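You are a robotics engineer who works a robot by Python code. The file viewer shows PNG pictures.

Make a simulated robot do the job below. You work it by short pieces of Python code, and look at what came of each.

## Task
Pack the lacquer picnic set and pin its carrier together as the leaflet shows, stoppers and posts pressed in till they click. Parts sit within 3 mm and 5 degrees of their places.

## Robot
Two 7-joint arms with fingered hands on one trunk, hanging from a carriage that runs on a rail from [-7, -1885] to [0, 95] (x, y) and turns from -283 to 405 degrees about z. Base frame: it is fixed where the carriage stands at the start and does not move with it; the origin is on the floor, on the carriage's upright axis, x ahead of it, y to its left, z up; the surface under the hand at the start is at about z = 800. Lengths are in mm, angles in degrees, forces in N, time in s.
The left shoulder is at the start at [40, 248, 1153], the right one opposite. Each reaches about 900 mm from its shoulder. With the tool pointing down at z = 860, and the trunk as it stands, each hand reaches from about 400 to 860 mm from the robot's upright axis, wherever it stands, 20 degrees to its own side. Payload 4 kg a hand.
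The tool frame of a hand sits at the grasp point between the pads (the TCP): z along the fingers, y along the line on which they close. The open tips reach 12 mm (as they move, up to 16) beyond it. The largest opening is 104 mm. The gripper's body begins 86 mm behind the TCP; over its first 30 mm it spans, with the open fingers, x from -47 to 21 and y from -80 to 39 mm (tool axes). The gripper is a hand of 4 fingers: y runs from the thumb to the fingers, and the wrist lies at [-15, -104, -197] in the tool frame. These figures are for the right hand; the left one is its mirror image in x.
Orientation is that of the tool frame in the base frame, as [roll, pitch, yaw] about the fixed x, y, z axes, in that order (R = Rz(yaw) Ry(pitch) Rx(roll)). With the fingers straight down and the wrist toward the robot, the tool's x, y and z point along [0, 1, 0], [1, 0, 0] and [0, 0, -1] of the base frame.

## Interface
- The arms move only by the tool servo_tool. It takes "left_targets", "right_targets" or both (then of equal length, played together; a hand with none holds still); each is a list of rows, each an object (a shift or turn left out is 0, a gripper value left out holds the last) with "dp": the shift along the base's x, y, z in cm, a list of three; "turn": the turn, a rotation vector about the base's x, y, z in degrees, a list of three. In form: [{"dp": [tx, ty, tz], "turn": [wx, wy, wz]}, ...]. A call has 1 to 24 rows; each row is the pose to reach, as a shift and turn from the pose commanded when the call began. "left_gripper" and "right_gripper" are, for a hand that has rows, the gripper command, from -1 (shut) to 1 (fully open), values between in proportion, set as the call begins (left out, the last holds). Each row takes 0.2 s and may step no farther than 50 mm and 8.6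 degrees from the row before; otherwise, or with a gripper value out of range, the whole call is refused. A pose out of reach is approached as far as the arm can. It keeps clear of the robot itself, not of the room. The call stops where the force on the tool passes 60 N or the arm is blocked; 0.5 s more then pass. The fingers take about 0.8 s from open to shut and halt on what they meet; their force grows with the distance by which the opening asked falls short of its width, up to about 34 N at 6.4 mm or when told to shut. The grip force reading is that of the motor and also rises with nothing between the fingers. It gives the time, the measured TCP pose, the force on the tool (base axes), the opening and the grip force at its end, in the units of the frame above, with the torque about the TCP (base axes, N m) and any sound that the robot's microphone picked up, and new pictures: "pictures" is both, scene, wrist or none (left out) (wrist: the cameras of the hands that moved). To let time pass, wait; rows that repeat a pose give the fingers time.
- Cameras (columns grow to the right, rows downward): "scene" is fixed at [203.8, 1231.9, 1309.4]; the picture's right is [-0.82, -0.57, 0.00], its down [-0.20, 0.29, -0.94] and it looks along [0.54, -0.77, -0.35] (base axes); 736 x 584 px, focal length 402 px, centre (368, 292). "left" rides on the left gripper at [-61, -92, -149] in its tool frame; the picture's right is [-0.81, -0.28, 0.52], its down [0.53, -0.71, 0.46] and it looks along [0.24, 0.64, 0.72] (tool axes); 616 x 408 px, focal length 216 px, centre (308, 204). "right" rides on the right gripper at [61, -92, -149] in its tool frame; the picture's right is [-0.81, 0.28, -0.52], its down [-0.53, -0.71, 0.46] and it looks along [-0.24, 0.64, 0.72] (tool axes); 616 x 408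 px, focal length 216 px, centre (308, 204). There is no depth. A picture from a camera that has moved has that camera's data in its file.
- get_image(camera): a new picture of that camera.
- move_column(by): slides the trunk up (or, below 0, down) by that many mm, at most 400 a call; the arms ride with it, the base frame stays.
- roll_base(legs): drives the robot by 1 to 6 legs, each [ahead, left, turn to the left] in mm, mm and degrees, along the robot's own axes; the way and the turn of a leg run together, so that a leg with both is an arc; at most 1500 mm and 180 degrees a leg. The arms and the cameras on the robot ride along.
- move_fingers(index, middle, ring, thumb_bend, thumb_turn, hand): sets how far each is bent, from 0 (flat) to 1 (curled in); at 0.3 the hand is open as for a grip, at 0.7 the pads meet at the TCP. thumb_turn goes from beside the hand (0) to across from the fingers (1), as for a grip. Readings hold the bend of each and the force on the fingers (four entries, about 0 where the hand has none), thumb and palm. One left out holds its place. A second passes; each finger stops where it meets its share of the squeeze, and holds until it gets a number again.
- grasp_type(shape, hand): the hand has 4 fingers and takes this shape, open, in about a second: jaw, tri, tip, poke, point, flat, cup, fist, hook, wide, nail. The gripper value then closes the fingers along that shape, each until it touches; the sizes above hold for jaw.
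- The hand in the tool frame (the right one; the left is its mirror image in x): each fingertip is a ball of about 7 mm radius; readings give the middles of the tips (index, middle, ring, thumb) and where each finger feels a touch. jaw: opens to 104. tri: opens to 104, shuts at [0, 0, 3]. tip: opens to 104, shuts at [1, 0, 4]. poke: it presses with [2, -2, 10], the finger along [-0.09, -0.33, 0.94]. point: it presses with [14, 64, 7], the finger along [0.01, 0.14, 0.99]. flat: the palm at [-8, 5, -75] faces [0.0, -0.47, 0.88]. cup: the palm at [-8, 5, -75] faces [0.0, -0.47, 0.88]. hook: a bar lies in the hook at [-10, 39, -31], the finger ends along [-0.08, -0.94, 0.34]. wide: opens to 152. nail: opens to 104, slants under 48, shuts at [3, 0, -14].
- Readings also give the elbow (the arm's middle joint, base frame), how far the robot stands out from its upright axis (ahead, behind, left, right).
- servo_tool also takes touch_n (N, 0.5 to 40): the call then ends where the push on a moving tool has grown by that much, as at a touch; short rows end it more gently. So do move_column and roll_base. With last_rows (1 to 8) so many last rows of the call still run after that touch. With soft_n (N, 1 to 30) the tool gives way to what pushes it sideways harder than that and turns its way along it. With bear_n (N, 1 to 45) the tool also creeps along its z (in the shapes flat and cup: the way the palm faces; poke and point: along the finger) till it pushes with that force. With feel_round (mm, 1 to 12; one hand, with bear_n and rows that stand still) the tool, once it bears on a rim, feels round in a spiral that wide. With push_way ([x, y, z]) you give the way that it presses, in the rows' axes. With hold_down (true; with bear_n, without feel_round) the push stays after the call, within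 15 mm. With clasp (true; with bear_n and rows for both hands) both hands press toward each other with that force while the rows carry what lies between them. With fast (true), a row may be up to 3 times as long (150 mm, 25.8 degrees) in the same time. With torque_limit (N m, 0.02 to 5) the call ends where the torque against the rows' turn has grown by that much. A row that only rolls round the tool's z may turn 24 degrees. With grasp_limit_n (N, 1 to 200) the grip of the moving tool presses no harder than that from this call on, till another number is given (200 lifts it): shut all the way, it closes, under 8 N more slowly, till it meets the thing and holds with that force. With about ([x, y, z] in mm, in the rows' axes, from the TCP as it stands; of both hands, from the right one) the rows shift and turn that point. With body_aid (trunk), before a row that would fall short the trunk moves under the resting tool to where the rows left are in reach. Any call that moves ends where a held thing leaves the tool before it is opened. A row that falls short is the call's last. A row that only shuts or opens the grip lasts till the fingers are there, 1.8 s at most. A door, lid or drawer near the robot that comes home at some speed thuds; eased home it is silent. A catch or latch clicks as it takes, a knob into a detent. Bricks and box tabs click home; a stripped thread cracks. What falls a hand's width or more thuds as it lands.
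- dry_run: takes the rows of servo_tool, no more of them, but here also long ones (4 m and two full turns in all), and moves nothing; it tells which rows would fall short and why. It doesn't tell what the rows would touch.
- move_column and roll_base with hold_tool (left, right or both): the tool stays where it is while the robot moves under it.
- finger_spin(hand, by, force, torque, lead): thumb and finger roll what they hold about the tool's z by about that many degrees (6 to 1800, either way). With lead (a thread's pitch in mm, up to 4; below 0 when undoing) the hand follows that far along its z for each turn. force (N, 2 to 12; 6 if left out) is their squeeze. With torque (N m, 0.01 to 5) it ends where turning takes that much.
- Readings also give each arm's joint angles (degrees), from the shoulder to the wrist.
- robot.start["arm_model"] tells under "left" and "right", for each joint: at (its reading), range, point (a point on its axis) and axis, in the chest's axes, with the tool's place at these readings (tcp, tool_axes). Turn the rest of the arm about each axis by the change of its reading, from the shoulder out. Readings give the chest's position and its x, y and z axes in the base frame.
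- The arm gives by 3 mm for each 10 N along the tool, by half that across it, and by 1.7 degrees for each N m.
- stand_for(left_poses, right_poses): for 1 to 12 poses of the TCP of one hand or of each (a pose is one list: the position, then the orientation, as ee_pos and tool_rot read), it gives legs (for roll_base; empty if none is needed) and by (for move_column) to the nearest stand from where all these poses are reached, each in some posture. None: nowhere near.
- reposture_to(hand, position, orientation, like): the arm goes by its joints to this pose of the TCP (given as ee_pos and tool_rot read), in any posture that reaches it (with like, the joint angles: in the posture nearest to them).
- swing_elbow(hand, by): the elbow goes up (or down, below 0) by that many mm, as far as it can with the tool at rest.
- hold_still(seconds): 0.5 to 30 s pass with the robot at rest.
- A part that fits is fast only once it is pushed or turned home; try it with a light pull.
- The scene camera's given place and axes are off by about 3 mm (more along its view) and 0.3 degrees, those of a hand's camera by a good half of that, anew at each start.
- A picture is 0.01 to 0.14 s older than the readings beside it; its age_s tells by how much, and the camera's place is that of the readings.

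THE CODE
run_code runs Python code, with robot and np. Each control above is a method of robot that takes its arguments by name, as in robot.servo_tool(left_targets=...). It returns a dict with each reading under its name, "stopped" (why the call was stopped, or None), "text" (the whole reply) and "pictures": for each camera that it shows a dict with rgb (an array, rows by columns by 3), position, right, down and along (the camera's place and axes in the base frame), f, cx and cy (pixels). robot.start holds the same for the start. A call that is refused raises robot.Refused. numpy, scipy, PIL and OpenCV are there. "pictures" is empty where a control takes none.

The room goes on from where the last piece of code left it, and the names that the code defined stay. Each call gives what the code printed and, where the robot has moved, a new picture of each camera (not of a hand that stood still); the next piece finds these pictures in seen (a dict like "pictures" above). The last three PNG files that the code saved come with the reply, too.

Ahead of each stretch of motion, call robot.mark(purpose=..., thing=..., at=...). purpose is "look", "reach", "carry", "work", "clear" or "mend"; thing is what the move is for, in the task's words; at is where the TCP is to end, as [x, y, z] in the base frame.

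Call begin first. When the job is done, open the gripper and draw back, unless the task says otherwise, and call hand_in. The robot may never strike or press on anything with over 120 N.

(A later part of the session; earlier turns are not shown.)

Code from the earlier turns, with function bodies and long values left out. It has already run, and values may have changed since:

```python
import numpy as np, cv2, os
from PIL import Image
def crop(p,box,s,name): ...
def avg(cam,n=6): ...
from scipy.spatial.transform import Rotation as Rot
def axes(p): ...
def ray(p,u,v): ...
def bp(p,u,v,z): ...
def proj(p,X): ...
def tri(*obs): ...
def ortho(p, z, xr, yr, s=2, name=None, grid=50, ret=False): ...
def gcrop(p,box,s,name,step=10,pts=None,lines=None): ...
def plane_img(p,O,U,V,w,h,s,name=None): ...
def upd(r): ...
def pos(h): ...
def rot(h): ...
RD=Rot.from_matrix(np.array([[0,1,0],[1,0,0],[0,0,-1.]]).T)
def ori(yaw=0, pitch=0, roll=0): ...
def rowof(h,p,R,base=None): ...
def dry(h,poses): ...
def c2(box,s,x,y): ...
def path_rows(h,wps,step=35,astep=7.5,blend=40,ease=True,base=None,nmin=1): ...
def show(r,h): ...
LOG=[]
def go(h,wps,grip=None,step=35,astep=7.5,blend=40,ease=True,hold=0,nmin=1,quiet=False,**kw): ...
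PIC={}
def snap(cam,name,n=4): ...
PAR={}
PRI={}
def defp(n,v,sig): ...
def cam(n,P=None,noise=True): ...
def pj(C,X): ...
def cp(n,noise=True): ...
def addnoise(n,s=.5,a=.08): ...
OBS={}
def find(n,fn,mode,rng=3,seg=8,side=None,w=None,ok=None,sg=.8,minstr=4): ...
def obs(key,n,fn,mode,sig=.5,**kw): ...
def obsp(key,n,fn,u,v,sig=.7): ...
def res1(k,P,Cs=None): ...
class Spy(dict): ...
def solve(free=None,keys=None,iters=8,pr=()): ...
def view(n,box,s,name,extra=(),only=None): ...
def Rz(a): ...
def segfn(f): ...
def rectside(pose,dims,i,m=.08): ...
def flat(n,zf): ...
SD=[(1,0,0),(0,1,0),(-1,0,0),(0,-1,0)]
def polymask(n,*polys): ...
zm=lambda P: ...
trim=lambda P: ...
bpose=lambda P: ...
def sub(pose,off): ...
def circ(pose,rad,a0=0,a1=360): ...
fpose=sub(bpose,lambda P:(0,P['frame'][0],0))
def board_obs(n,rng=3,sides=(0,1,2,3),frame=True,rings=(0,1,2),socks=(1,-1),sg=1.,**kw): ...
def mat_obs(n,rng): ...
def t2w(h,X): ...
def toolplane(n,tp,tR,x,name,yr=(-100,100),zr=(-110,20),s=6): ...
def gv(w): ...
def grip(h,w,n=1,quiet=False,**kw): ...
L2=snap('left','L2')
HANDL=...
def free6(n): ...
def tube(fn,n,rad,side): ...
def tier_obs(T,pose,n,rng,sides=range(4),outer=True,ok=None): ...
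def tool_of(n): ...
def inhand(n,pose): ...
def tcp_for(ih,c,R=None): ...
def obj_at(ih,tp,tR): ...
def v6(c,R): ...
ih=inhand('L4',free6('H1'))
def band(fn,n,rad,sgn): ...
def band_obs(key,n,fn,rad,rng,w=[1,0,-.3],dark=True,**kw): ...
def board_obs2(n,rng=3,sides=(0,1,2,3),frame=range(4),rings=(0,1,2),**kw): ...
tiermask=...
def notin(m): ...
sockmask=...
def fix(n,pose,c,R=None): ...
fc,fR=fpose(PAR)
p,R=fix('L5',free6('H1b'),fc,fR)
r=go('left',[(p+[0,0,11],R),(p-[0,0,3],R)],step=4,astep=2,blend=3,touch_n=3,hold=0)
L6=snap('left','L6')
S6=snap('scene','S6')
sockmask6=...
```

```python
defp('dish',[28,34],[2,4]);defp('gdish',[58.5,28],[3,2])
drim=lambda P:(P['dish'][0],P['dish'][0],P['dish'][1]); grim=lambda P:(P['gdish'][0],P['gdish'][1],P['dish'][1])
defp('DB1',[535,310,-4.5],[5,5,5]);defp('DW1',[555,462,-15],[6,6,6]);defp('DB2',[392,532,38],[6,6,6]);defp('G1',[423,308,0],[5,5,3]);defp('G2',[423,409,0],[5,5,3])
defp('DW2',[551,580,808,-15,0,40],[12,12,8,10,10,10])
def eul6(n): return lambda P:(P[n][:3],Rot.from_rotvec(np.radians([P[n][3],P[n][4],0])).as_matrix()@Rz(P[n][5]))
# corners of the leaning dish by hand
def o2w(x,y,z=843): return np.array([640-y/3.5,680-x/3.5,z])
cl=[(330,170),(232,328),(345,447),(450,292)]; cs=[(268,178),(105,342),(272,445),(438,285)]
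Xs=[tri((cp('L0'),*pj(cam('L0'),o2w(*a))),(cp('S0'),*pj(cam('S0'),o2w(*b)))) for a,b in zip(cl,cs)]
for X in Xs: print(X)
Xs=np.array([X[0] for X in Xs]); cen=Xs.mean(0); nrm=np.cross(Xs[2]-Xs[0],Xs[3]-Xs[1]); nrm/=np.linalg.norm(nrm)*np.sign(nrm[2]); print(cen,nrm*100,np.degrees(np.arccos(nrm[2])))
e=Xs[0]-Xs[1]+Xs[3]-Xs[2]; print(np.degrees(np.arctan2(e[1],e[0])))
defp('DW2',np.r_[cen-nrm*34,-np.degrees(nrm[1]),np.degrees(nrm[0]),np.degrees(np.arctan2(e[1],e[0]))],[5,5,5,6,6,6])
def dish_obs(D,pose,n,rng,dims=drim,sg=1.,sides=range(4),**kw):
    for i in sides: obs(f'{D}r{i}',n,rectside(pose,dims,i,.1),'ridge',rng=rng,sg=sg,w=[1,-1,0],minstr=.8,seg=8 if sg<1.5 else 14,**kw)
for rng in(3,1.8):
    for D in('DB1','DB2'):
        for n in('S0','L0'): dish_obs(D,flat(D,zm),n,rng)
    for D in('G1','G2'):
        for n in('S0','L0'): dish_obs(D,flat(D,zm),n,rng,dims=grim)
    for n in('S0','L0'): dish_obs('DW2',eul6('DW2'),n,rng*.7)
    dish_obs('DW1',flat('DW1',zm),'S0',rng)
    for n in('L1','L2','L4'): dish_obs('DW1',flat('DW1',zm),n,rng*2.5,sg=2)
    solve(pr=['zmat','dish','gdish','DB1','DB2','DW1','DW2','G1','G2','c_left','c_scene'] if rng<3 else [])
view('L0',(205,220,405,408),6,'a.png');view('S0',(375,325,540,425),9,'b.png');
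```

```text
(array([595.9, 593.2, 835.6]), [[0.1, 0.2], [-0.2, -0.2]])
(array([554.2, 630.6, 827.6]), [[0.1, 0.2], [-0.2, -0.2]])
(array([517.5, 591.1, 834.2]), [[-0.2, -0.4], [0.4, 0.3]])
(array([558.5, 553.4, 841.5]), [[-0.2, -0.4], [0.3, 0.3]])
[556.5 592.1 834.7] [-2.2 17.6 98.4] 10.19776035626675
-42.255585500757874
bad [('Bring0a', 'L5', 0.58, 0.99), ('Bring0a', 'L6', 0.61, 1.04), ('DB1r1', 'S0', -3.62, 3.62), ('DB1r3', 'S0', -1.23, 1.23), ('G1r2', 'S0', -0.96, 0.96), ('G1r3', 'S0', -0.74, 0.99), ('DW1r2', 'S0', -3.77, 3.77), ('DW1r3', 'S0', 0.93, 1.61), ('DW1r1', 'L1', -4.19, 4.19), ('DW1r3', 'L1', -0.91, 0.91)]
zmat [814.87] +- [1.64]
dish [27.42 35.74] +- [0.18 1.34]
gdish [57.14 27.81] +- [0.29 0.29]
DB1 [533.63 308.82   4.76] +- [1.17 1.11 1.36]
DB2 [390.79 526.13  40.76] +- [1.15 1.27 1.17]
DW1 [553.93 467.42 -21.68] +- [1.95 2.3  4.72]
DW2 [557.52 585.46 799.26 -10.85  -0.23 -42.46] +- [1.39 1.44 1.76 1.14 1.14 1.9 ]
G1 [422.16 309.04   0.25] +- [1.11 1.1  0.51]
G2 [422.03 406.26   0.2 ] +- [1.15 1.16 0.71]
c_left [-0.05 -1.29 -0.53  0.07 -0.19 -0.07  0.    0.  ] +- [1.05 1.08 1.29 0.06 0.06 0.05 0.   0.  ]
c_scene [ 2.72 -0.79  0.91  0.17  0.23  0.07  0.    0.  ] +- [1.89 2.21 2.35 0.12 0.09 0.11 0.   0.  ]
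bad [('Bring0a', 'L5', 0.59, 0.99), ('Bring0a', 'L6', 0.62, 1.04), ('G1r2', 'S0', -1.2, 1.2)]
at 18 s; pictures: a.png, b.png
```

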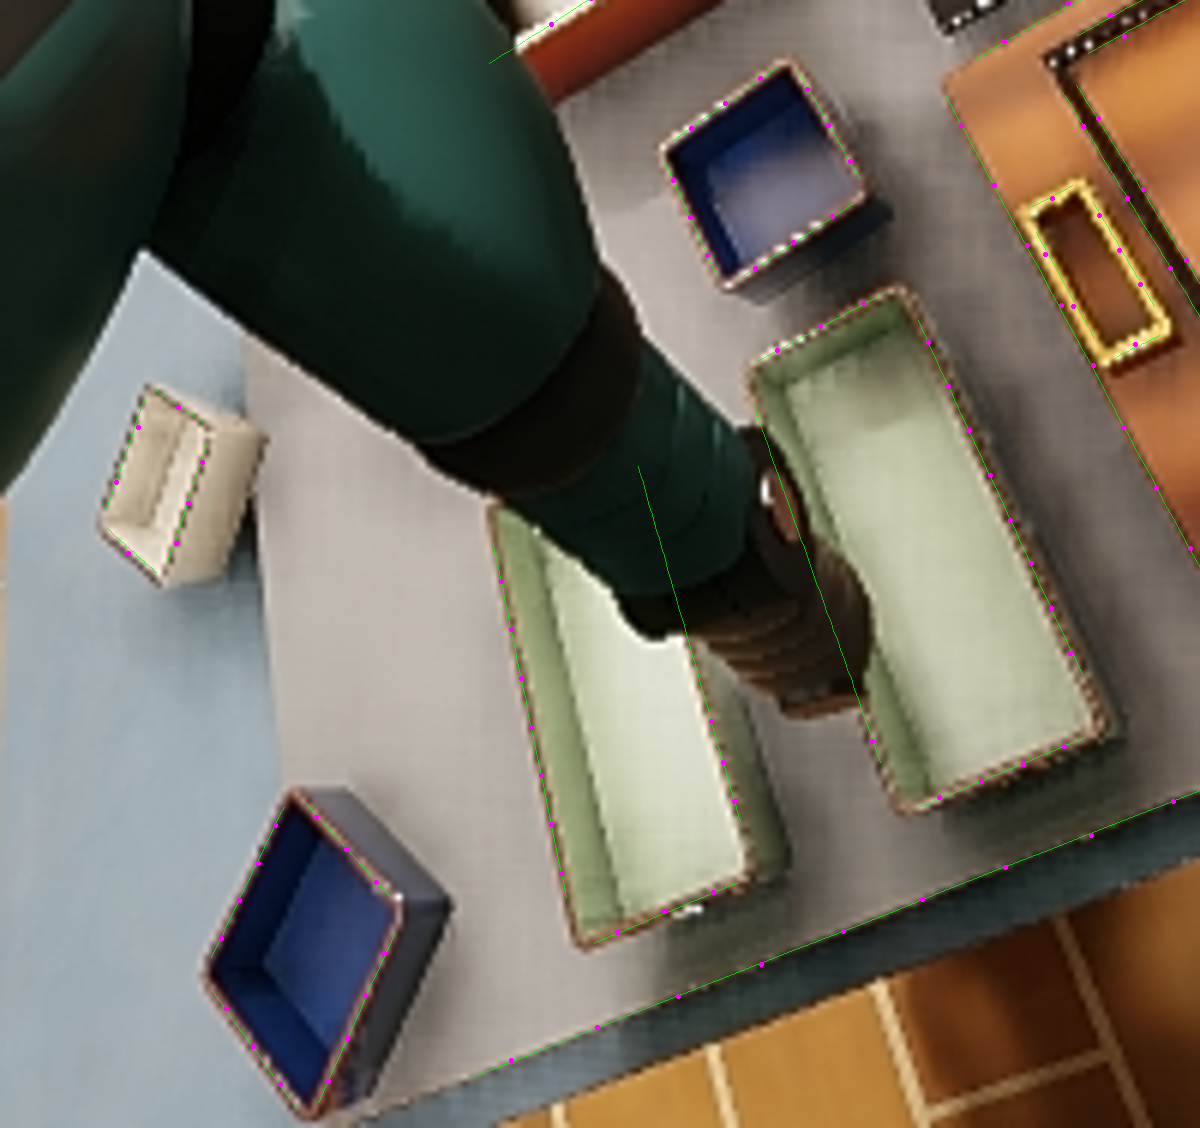

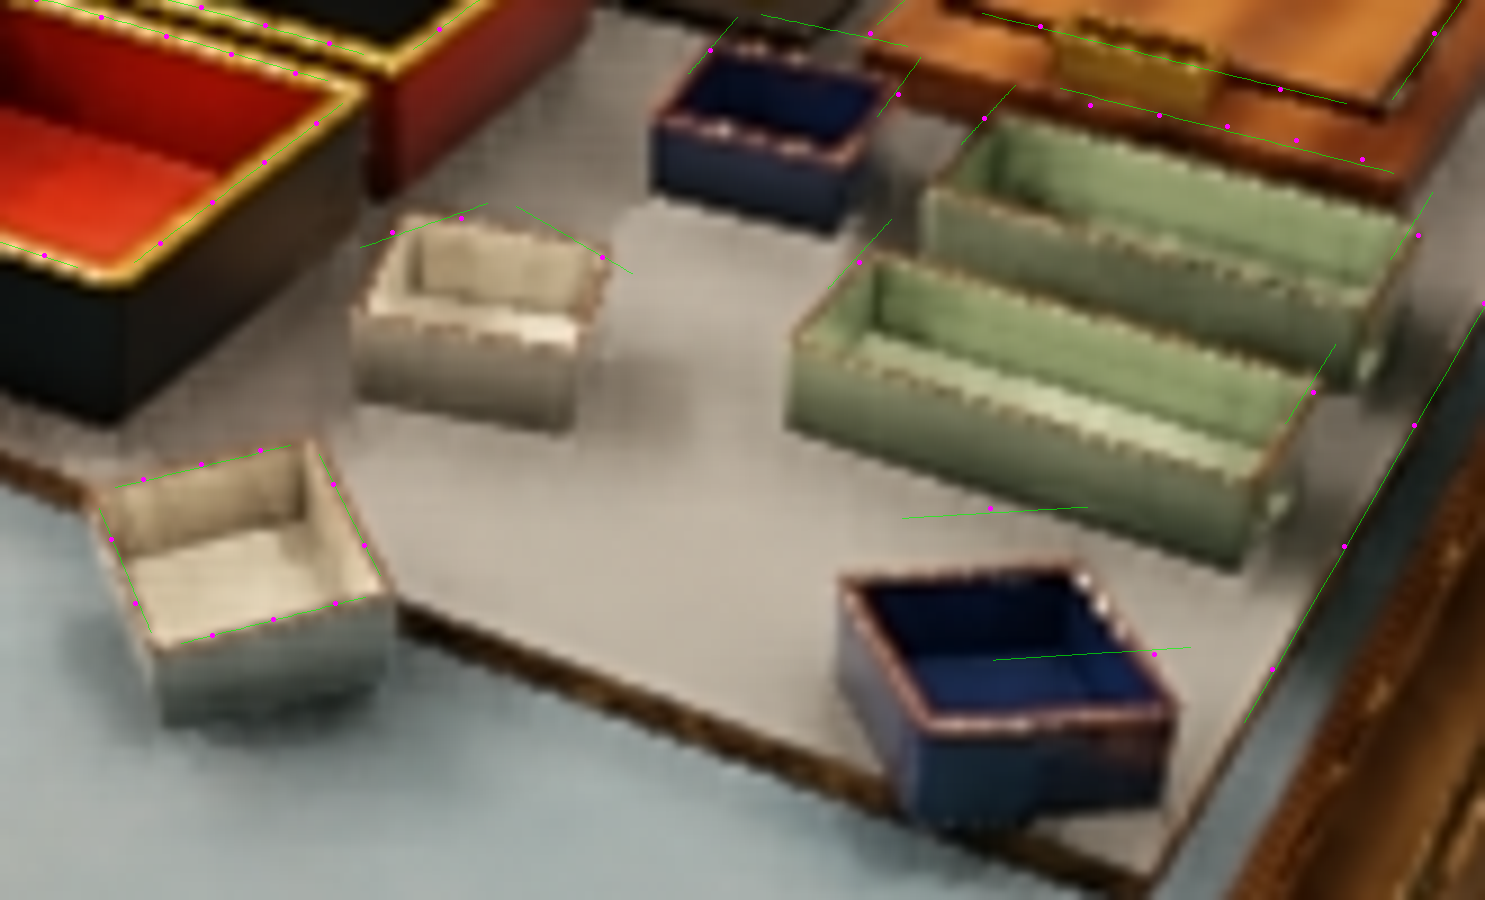

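```python
def drop(pred):
    for k in [k for k in OBS if pred(k)]: OBS.pop(k)
drop(lambda k:k[0][:2] in('DB','DW','G1','G2'))
solve(pr=['zmat'])
defp('dish',[28.3,839.5-PAR['zmat'][0]],[2,4]);defp('gdish',[58.5,28.3],[3,2])
defp('DB1',[537,312,4.5],[5,5,5]);defp('DW1',[558,456,15],[6,6,6]);defp('DB2',[393,536,40],[6,6,6]);defp('G1',[424,312,0],[5,5,3]);defp('G2',[424,413,0],[5,5,3])
defp('DW2',np.r_[cen-nrm*PAR['dish'][1],-10.2,-1,-42.3],[5,5,5,6,6,6])
for rng in(2.5,1.8):
    for D in('DB1','DB2'):
        for n in('S0','L0'): dish_obs(D,flat(D,zm),n,rng)
    for D in('G1','G2'):
        for n in('S0','L0'): dish_obs(D,flat(D,zm),n,rng,dims=grim)
    for n in('S0','L0'): dish_obs('DW2',eul6('DW2'),n,rng*.7)
    dish_obs('DW1',flat('DW1',zm),'S0',rng)
    for n in('L1','L2','L4'): dish_obs('DW1',flat('DW1',zm),n,rng*2.5,sg=2)
    solve(pr=['zmat','dish','gdish','DB1','DB2','DW1','DW2','G1','G2','B','c_left','c_scene'] if rng<2 else [])
view('L0',(205,220,405,408),6,'a.png');view('S0',(375,325,540,425),9,'b.png');view('L2',(330,310,500,408),8,'c.png');
```

```text
zmat [813.5] +- [1.81]
bad [('Bring0a', 'L5', 0.59, 1.0), ('Bring0a', 'L6', 0.62, 1.04)]
bad [('Bring0a', 'L5', 0.59, 0.99), ('Bring0a', 'L6', 0.62, 1.04), ('DW1r0', 'L2', 1.41, 1.41)]
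zmat [813.43] +- [1.61]
dish [28.1  26.16] +- [0.16 1.25]
gdish [58.95 28.63] +- [0.28 0.25]
DB1 [539.3  312.08   5.27] +- [1.15 1.1  1.35]
DB2 [392.42 536.17  40.94] +- [1.13 1.18 1.07]
DW1 [561.5  456.07  15.31] +- [1.11 1.04 0.29]
DW2 [556.47 587.21 808.55 -10.65   0.63 -42.43] +- [1.29 1.34 1.7  1.1  1.1  1.87]
G1 [424.53 312.25   0.14] +- [1.1  1.08 0.5 ]
G2 [424.68 412.34   0.01] +- [1.14 1.11 0.63]
B [459.04  82.12   0.03 833.11] +- [1.08 1.01 0.07 1.43]
c_left [ 0.15 -1.19 -0.71  0.06 -0.19 -0.06  0.    0.  ] +- [1.05 1.08 1.28 0.06 0.06 0.05 0.   0.  ]
c_scene [ 4.57 -1.85 -1.79  0.12  0.14  0.07  0.    0.  ] +- [1.77 2.06 2.23 0.11 0.09 0.1  0.   0.  ]
bad [('Bring0a', 'L5', 0.59, 0.99), ('Bring0a', 'L6', 0.62, 1.04)]
at 18 s; pictures: a.png, b.png, c.png
```

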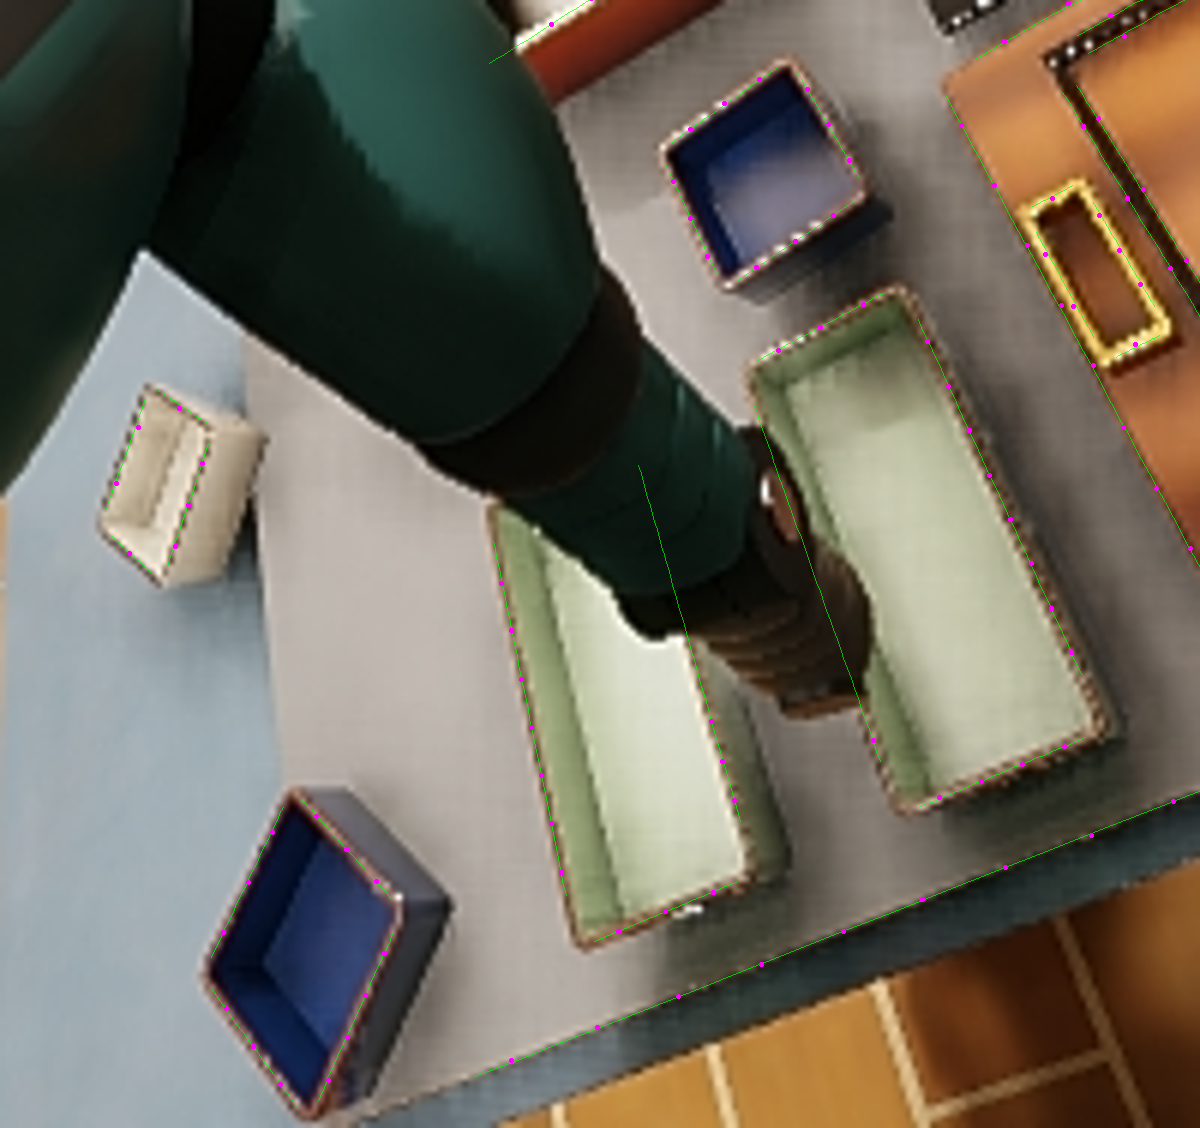

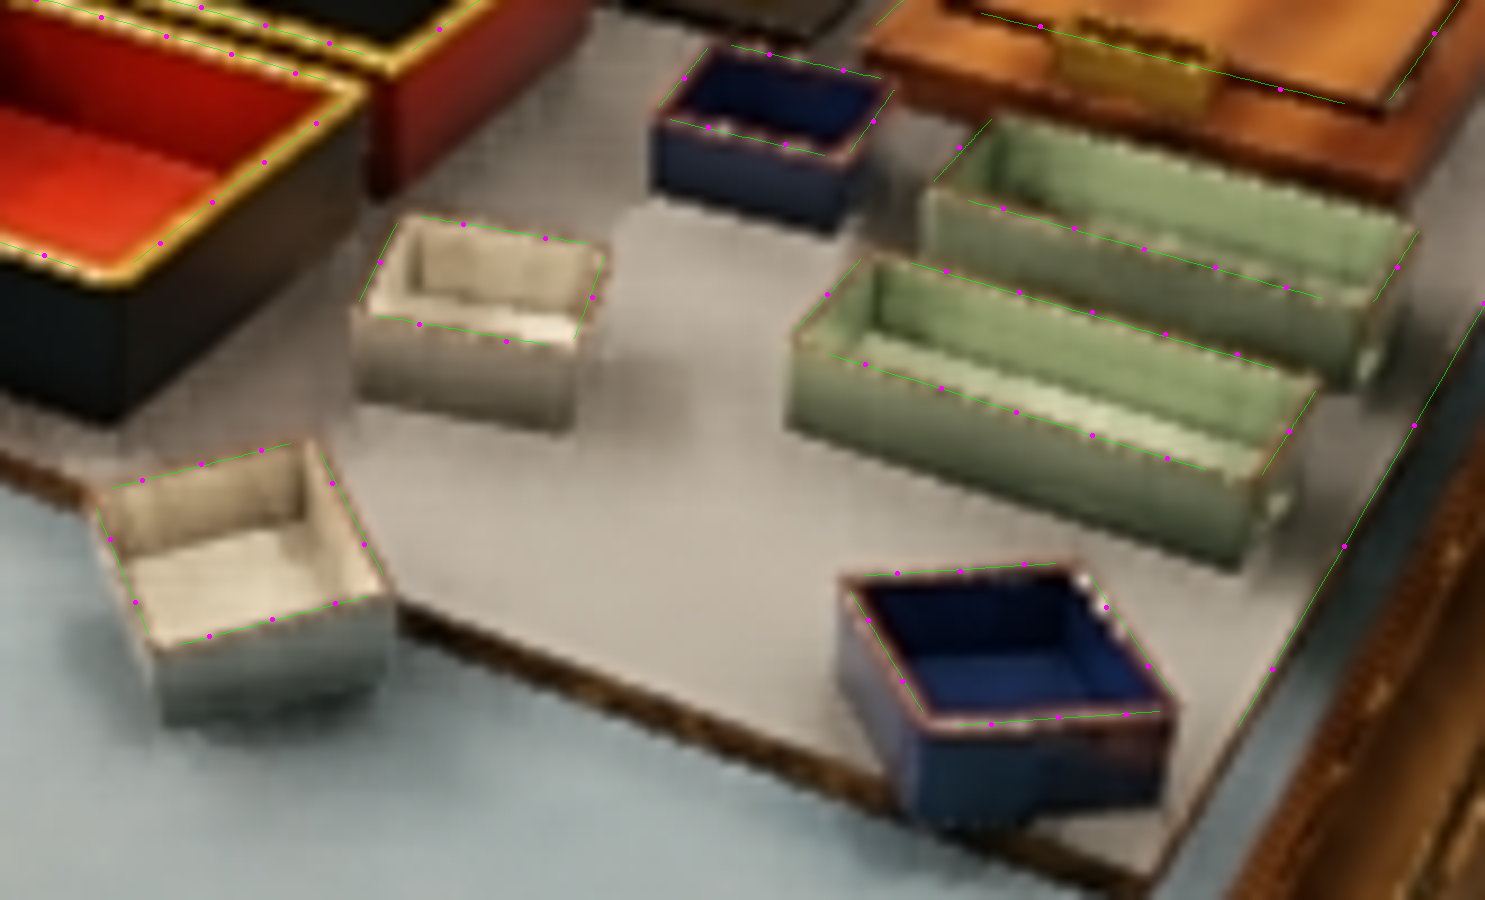

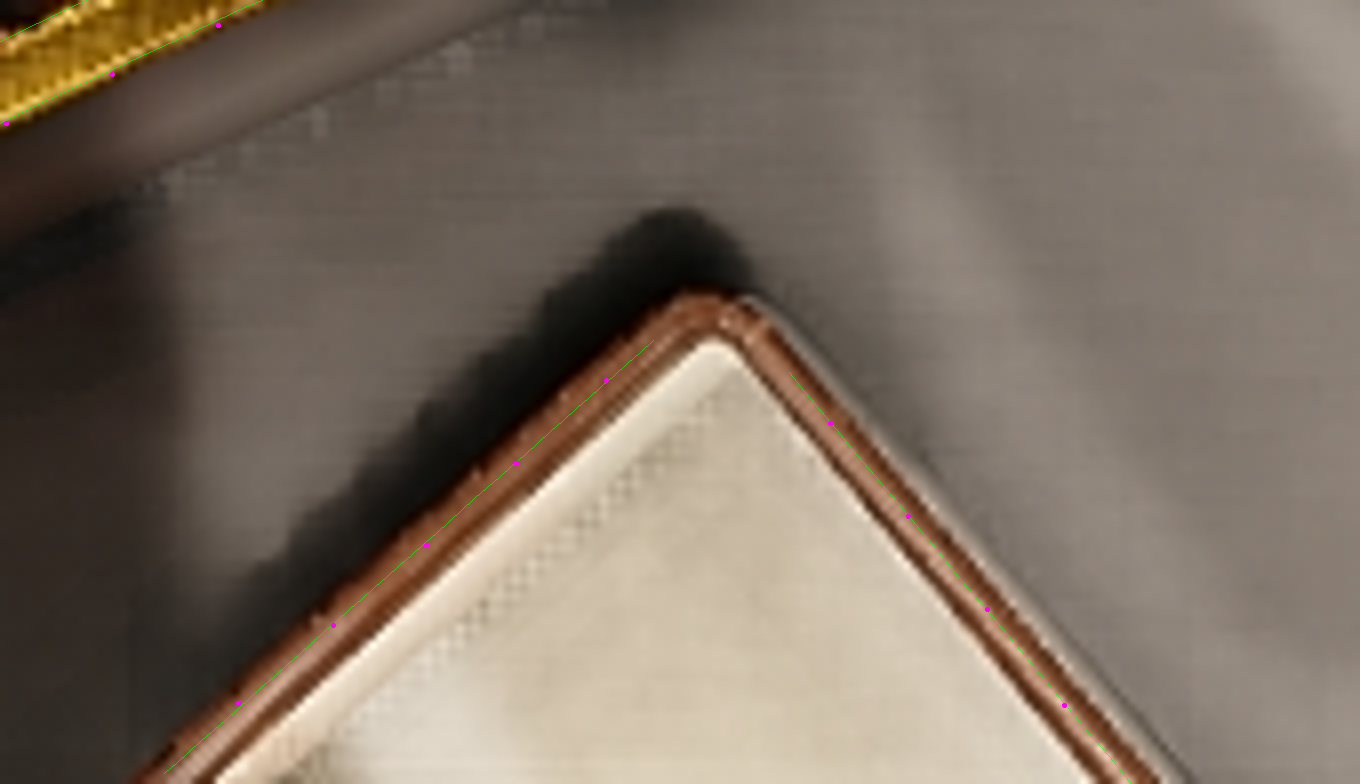

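```python
robot.mark(purpose='clear',thing='black tier',at=[454,144,905])
p0=pos('left');R_=rot('left')
r=grip('left',74,1,quiet=True)
robot.mark(purpose='reach',thing='blue dish',at=[539,312,829])
r=go('left',[(p0+[0,0,62],R_),((530,295,915),ori(5)),((539,312,880),ori(5))],step=28,blend=25)
upd(robot.grasp_type(shape='tip',hand='left'))
r=go('left',[((539,312,862),ori(5))],grip=gv(8),step=5)
print(r['left_fingertips'])
L7=snap('left','L7');S7=snap('scene','S7')
toolplane('S7',L7['tp'],L7['tR'],0,'a.png');crop(L7,(200,60,616,408),3.5,'b.png')
```

```text
left pos [538.4 312.2 878.8] rot [0.1 0.  5. ] F [0.6, -0.3, 0.0] T [0.01, 0.01, 0.01] w 75.2 ff [0.0, 0.1, 0.0, 0.1, 0.1, 0.0] stop None t 21.5
left pos [538.7 311.  861. ] rot [0.1 0.  5.1] F [0.1, -0.7, -0.4] T [-0.01, 0.02, 0.01] w 10.5 ff [0.0, 0.0, 0.0, 0.0, 0.0, 0.1] stop None t 24.0
[[-1.1, 12.8, 5.7], [7.9, -4.1, -46.9], [23.9, -7.2, -55.5], [0.3, -14.6, 4.0]]
at 24 s; pictures: scene, left, a.png, b.png
```

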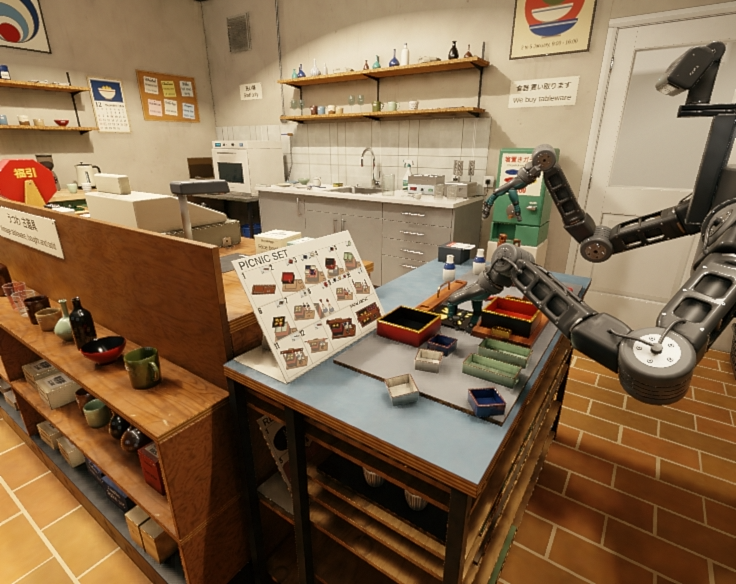

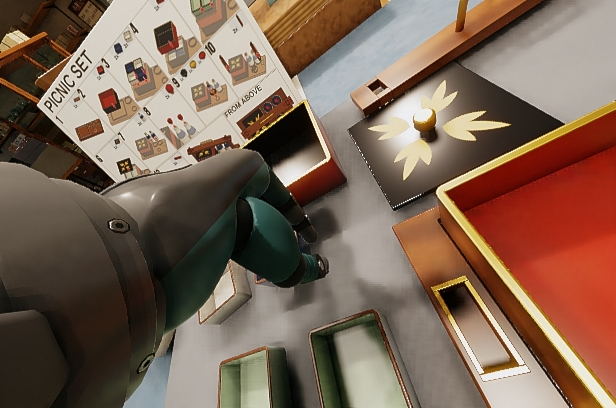

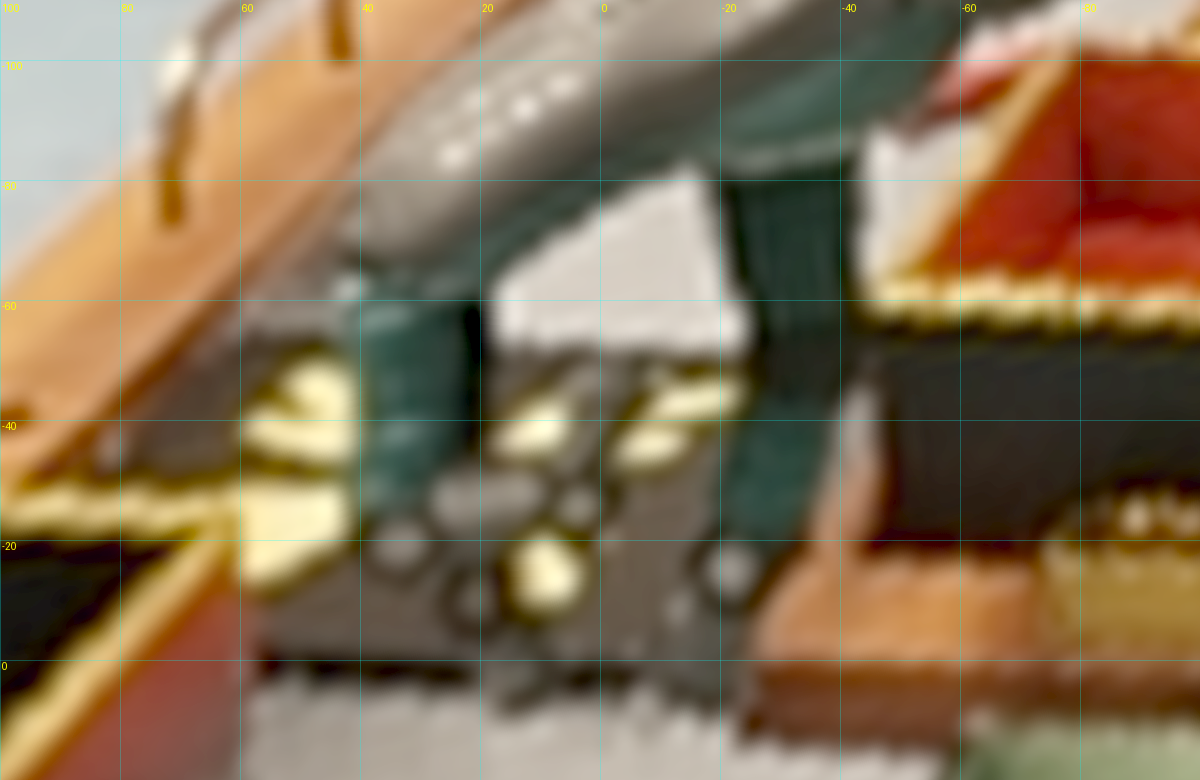

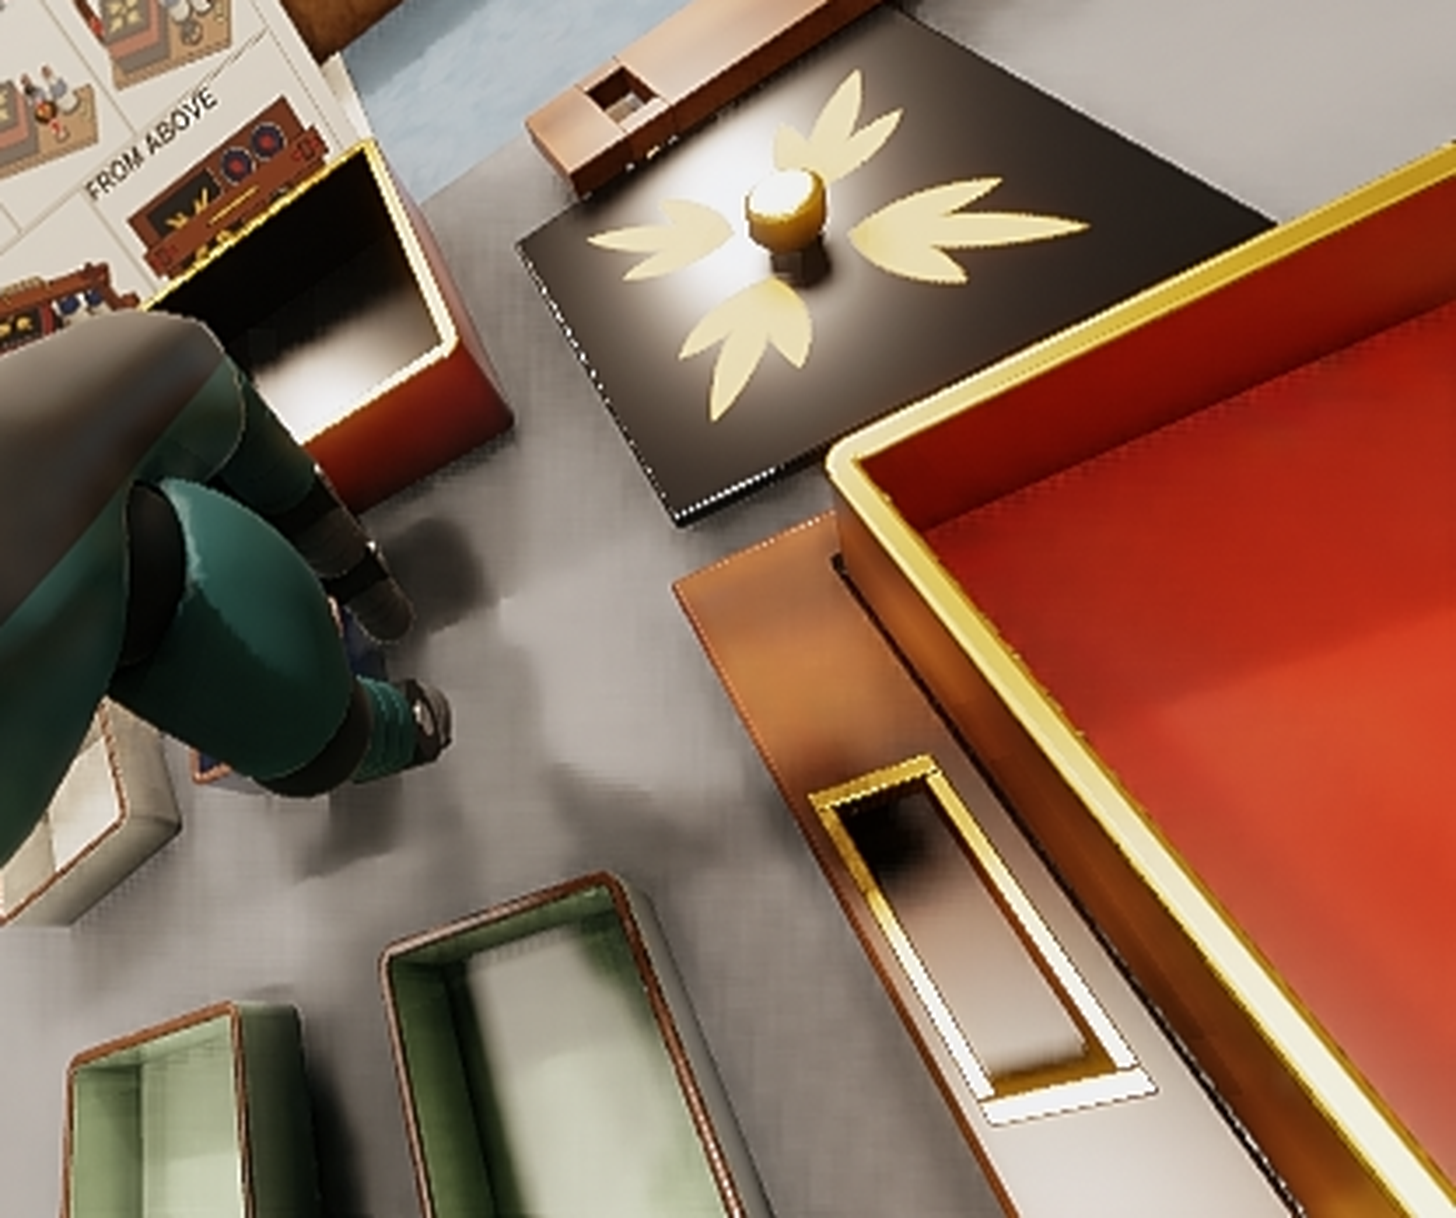

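```python
for n in('S5','S6','S7'):
    gcrop(PIC[n],(400,290,540,400),6,None).save(n+'.png')
ims=[Image.open(n+'.png') for n in('S6','S7')]
W=Image.new('RGB',(1680,660));W.paste(ims[0],(0,0));W.paste(ims[1],(840,0));W.save('a.png')
for n in('S5','S6','S7'): os.remove(n+'.png')
for r in LOG[-3:]: print(r['text'][:700],'\n...',r['text'][-500:],'\n=====')
```

```text
clock: 18.9
left_ee_pos: [453.9, 143.6, 856.8]
left_tool_rot: [-179.9, -1.8, 93.0]
left_force: [0.6, -0.5, 0.5]
left_mean force: [0.89, 0.51, 0.4]
left_wrist_torque: [0.04, -0.09, 0.02]
left_gripper_width: 64.3
left_grip_force: 0.0
left_shape: jaw
left_bend: [0.44, 0.43, 0.42, 0.46, 1.0]
left_finger forces: [1.1, 0.0, 0.1, 0.0, 0.0, 0.0]
left_fingertips: [[-6.8, 39.2, 5.0], [11.2, 43.0, 3.9], [27.2, 44.4, 1.5], [0.2, -31.8, 3.6]]
left_touch: [[-9.7, 41.8, 11.6], -, -, -]
left_joint angles: [28.7, 38.7, -45.3, 130.4, 17.8, -97.8, 57.2]
left_elbow: [185.9, 433.5, 929.4]
right_ee_pos: [612.7, -172.3, 1072.6]
right_tool_rot: [179.9, 0.1, 89.8]
right_force: [-0.4, -0.2, -0.3]
right_mean force: [- 
... 0.1]
right_fingertips: [[6.1, 58.3, 3.9], [-10.2, 59.0, 3.1], [-28.0, 59.3, -0.4], [-0.8, -58.2, 2.5]]
right_joint angles: [55.2, 10.7, -18.2, 98.9, 16.7, -112.5, 21.0]
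right_elbow: [319.4, -298.8, 995.4]
left joints allow a turn about the tool's z of: [240.0, -20.0]
trunk travel left (down, up): [-275.0, 488.0]
robot x, y, heading: [2.9, -0.3, -0.0]
stands out: [689.0, 94.0, 514.0, 365.0]
chest position: [-0.1, -1.3, 1152.6]
chest axes: [[1.0, 0.0, -0.0001], [0.0, 1.0, 0.0], [0.0001, 0.0, 1.0]] 
=====
clock: 21.5
left_ee_pos: [538.4, 312.2, 878.8]
left_tool_rot: [180.0, -0.1, 95.0]
left_force: [0.6, -0.3, 0.0]
left_wrist_torque: [0.01, 0.01, 0.01]
left_gripper_width: 75.2
left_grip_force: 0.0
left_shape: jaw
left_bend: [0.41, 0.42, 0.42, 0.41, 0.99]
left_finger forces: [0.0, 0.1, 0.0, 0.1, 0.1, 0.0]
left_fingertips: [[-6.8, 43.7, 3.4], [11.0, 44.0, 4.6], [27.2, 44.4, 1.5], [0.3, -44.5, 3.6]]
left_joint angles: [24.0, 53.5, -23.6, 117.0, 37.3, -80.4, 40.4]
left_elbow: [150.0, 499.9, 976.3]
right_ee_pos: [612.8, -172.1, 1072.7]
right_tool_rot: [179.9, 0.1, 89.8]
right_force: [0.7, -0.2, -0.5]
right_wrist_torque: [-0.02, 0.0, 0.0]
right_gripper_width: 103.4
right_grip_force: 0.0
right_shape: 
... , 0.1, 0.0]
right_fingertips: [[6.1, 58.3, 3.9], [-10.2, 59.0, 3.1], [-28.0, 59.3, -0.4], [-0.8, -58.2, 2.5]]
right_joint angles: [55.3, 10.7, -18.2, 98.8, 16.7, -112.6, 21.0]
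right_elbow: [319.0, -303.0, 990.9]
left joints allow a turn about the tool's z of: [210.0, -50.0]
trunk travel left (down, up): [-275.0, 488.0]
robot x, y, heading: [2.9, -0.3, -0.0]
stands out: [689.0, 94.0, 585.0, 365.0]
chest position: [-0.0, -1.2, 1152.1]
chest axes: [[1.0, 0.0, 0.0], [0.0, 1.0, 0.0], [0.0, 0.0, 1.0]] 
=====
clock: 24.0
left_ee_pos: [538.7, 311.0, 861.0]
left_tool_rot: [180.0, -0.1, 95.1]
left_force: [0.1, -0.7, -0.4]
left_wrist_torque: [-0.01, 0.02, 0.01]
left_gripper_width: 10.5
left_grip_force: 5.4
left_shape: tip
left_bend: [0.64, 0.93, 0.95, 0.66, 1.0]
left_finger forces: [0.0, 0.0, 0.0, 0.0, 0.0, 0.1]
left_fingertips: [[-1.1, 12.8, 5.7], [7.9, -4.1, -46.9], [23.9, -7.2, -55.5], [0.3, -14.6, 4.0]]
left_joint angles: [22.6, 52.9, -24.4, 116.1, 35.6, -78.4, 40.6]
left_elbow: [146.1, 498.3, 974.4]
right_ee_pos: [612.8, -172.2, 1072.6]
right_tool_rot: [179.9, 0.1, 89.8]
right_force: [0.4, 0.3, 0.0]
right_wrist_torque: [0.04, 0.02, -0.01]
right_gripper_width: 103.4
right_grip_force: 0.1
right_sh 
...  0.1, 0.0]
right_fingertips: [[6.1, 58.3, 3.9], [-10.2, 59.0, 3.1], [-28.0, 59.3, -0.4], [-0.8, -58.2, 2.5]]
right_joint angles: [55.3, 10.7, -18.2, 98.8, 16.7, -112.6, 21.0]
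right_elbow: [319.0, -303.0, 990.9]
left joints allow a turn about the tool's z of: [210.0, -120.0]
trunk travel left (down, up): [-275.0, 488.0]
robot x, y, heading: [2.9, -0.3, -0.0]
stands out: [689.0, 94.0, 583.0, 365.0]
chest position: [-0.0, -1.2, 1152.1]
chest axes: [[1.0, 0.0, 0.0], [0.0, 1.0, 0.0], [0.0, 0.0, 1.0]] 
=====
at 24 s; pictures: a.png
```

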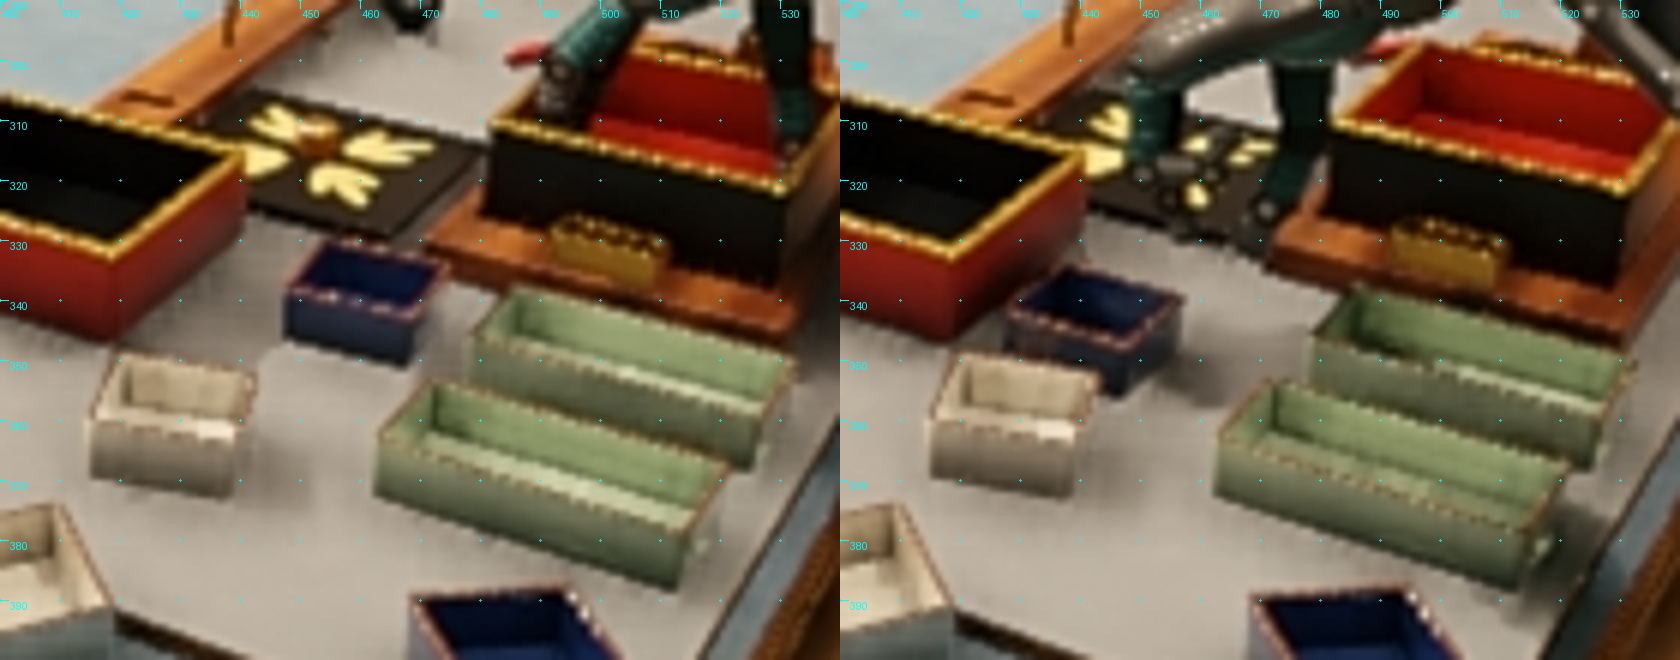

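```python
zr=PAR['zmat'][0]+PAR['dish'][1]
cs=[bp(cp('S7'),400+(x-840)/6,290+y/6,zr) for x,y in[(1005,310),(1122,340),(1183,298),(1068,268)]]
print(cs); c=np.mean(cs,0); e=cs[0]-cs[1]+cs[3]-cs[2]; a=np.degrees(np.arctan2(e[1],e[0])); print(c,a)
defp('DB1b',[c[0],c[1],a],[6,6,8])
HT=[(0,160),(100,186),(150,175),(240,148),(262,152),(275,180),(305,210),(320,240),(308,244),(303,252),(322,252),(330,270),(310,283),(285,290),(230,263),(165,335),(130,408),(0,408)]
polymask('L7',HT)
defp('T1s',np.r_[fc,0,0,0],[3,3,3,2,2,2])
for rng in(2.5,1.8):
    dish_obs('DB1b',flat('DB1b',zm),'S7',rng)
    dish_obs('DW1',flat('DW1',zm),'S7',rng);dish_obs('DW1',flat('DW1',zm),'L7',rng*1.5)
    for D in('G1','G2'): dish_obs(D,flat(D,zm),'L7',rng*2,dims=grim,sg=1.6)
    tier_obs('T1s',free6('T1s'),'L7',rng*3); tier_obs('T1s',free6('T1s'),'S7',rng);tier_obs('T2',flat('T2',zm),'L7',rng*1.5)
    board_obs2('L7',rng*2,sides=(0,1),frame=(),rings=(),ok=lambda uv,X:(uv[:,0]<435)&(uv[:,1]<280))
    solve(pr=['zmat','dish','DB1b','T1s','B','frame','c_left','c_scene','n_L7'] if rng<2 else [])
view('L7',(190,60,616,408),3.4,'a.png',extra=[rectside(flat('DB1b',zm),drim,i,0)(PAR,np.array([0,1])) for i in range(4)]);view('S7',(400,290,540,400),10,'b.png');
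```

```text
[array([597.3, 391.4, 839.6]), array([545.4, 388.1, 839.6]), array([539.8, 338. , 839.6]), array([592.8, 339.7, 839.6])]
[568.8 364.3 839.6] 2.727744369500842
bad [('Bring0a', 'L5', 0.58, 1.0), ('Bring0a', 'L6', 0.61, 1.04)]
zmat [813.76] +- [1.42]
dish [28.24 25.7 ] +- [0.12 1.16]
DB1b [569.3  362.58   1.52] +- [1.46 1.66 5.2 ]
T1s [459.53 146.79 832.51  -0.6   -0.46  -0.38] +- [1.11 1.06 1.5  0.35 0.66 0.19]
B [458.87  81.95  -0.02 833.09] +- [1.   0.93 0.07 1.33]
frame [65.93 64.75  2.35] +- [0.27 0.17 0.49]
c_left [ 0.1  -1.19 -1.21  0.04 -0.18 -0.05  0.    0.  ] +- [0.99 1.   1.18 0.06 0.05 0.05 0.   0.  ]
c_scene [ 5.02 -0.72 -1.83  0.2   0.14  0.15  0.    0.  ] +- [1.71 1.9  2.16 0.09 0.08 0.08 0.   0.  ]
n_L7 [-0.19  0.1   0.31  0.01  0.03 -0.01] +- [0.3  0.29 0.33 0.07 0.07 0.06]
bad [('Bring0a', 'L5', 0.58, 1.0), ('Bring0a', 'L6', 0.61, 1.04)]
at 24 s; pictures: a.png, b.png
```

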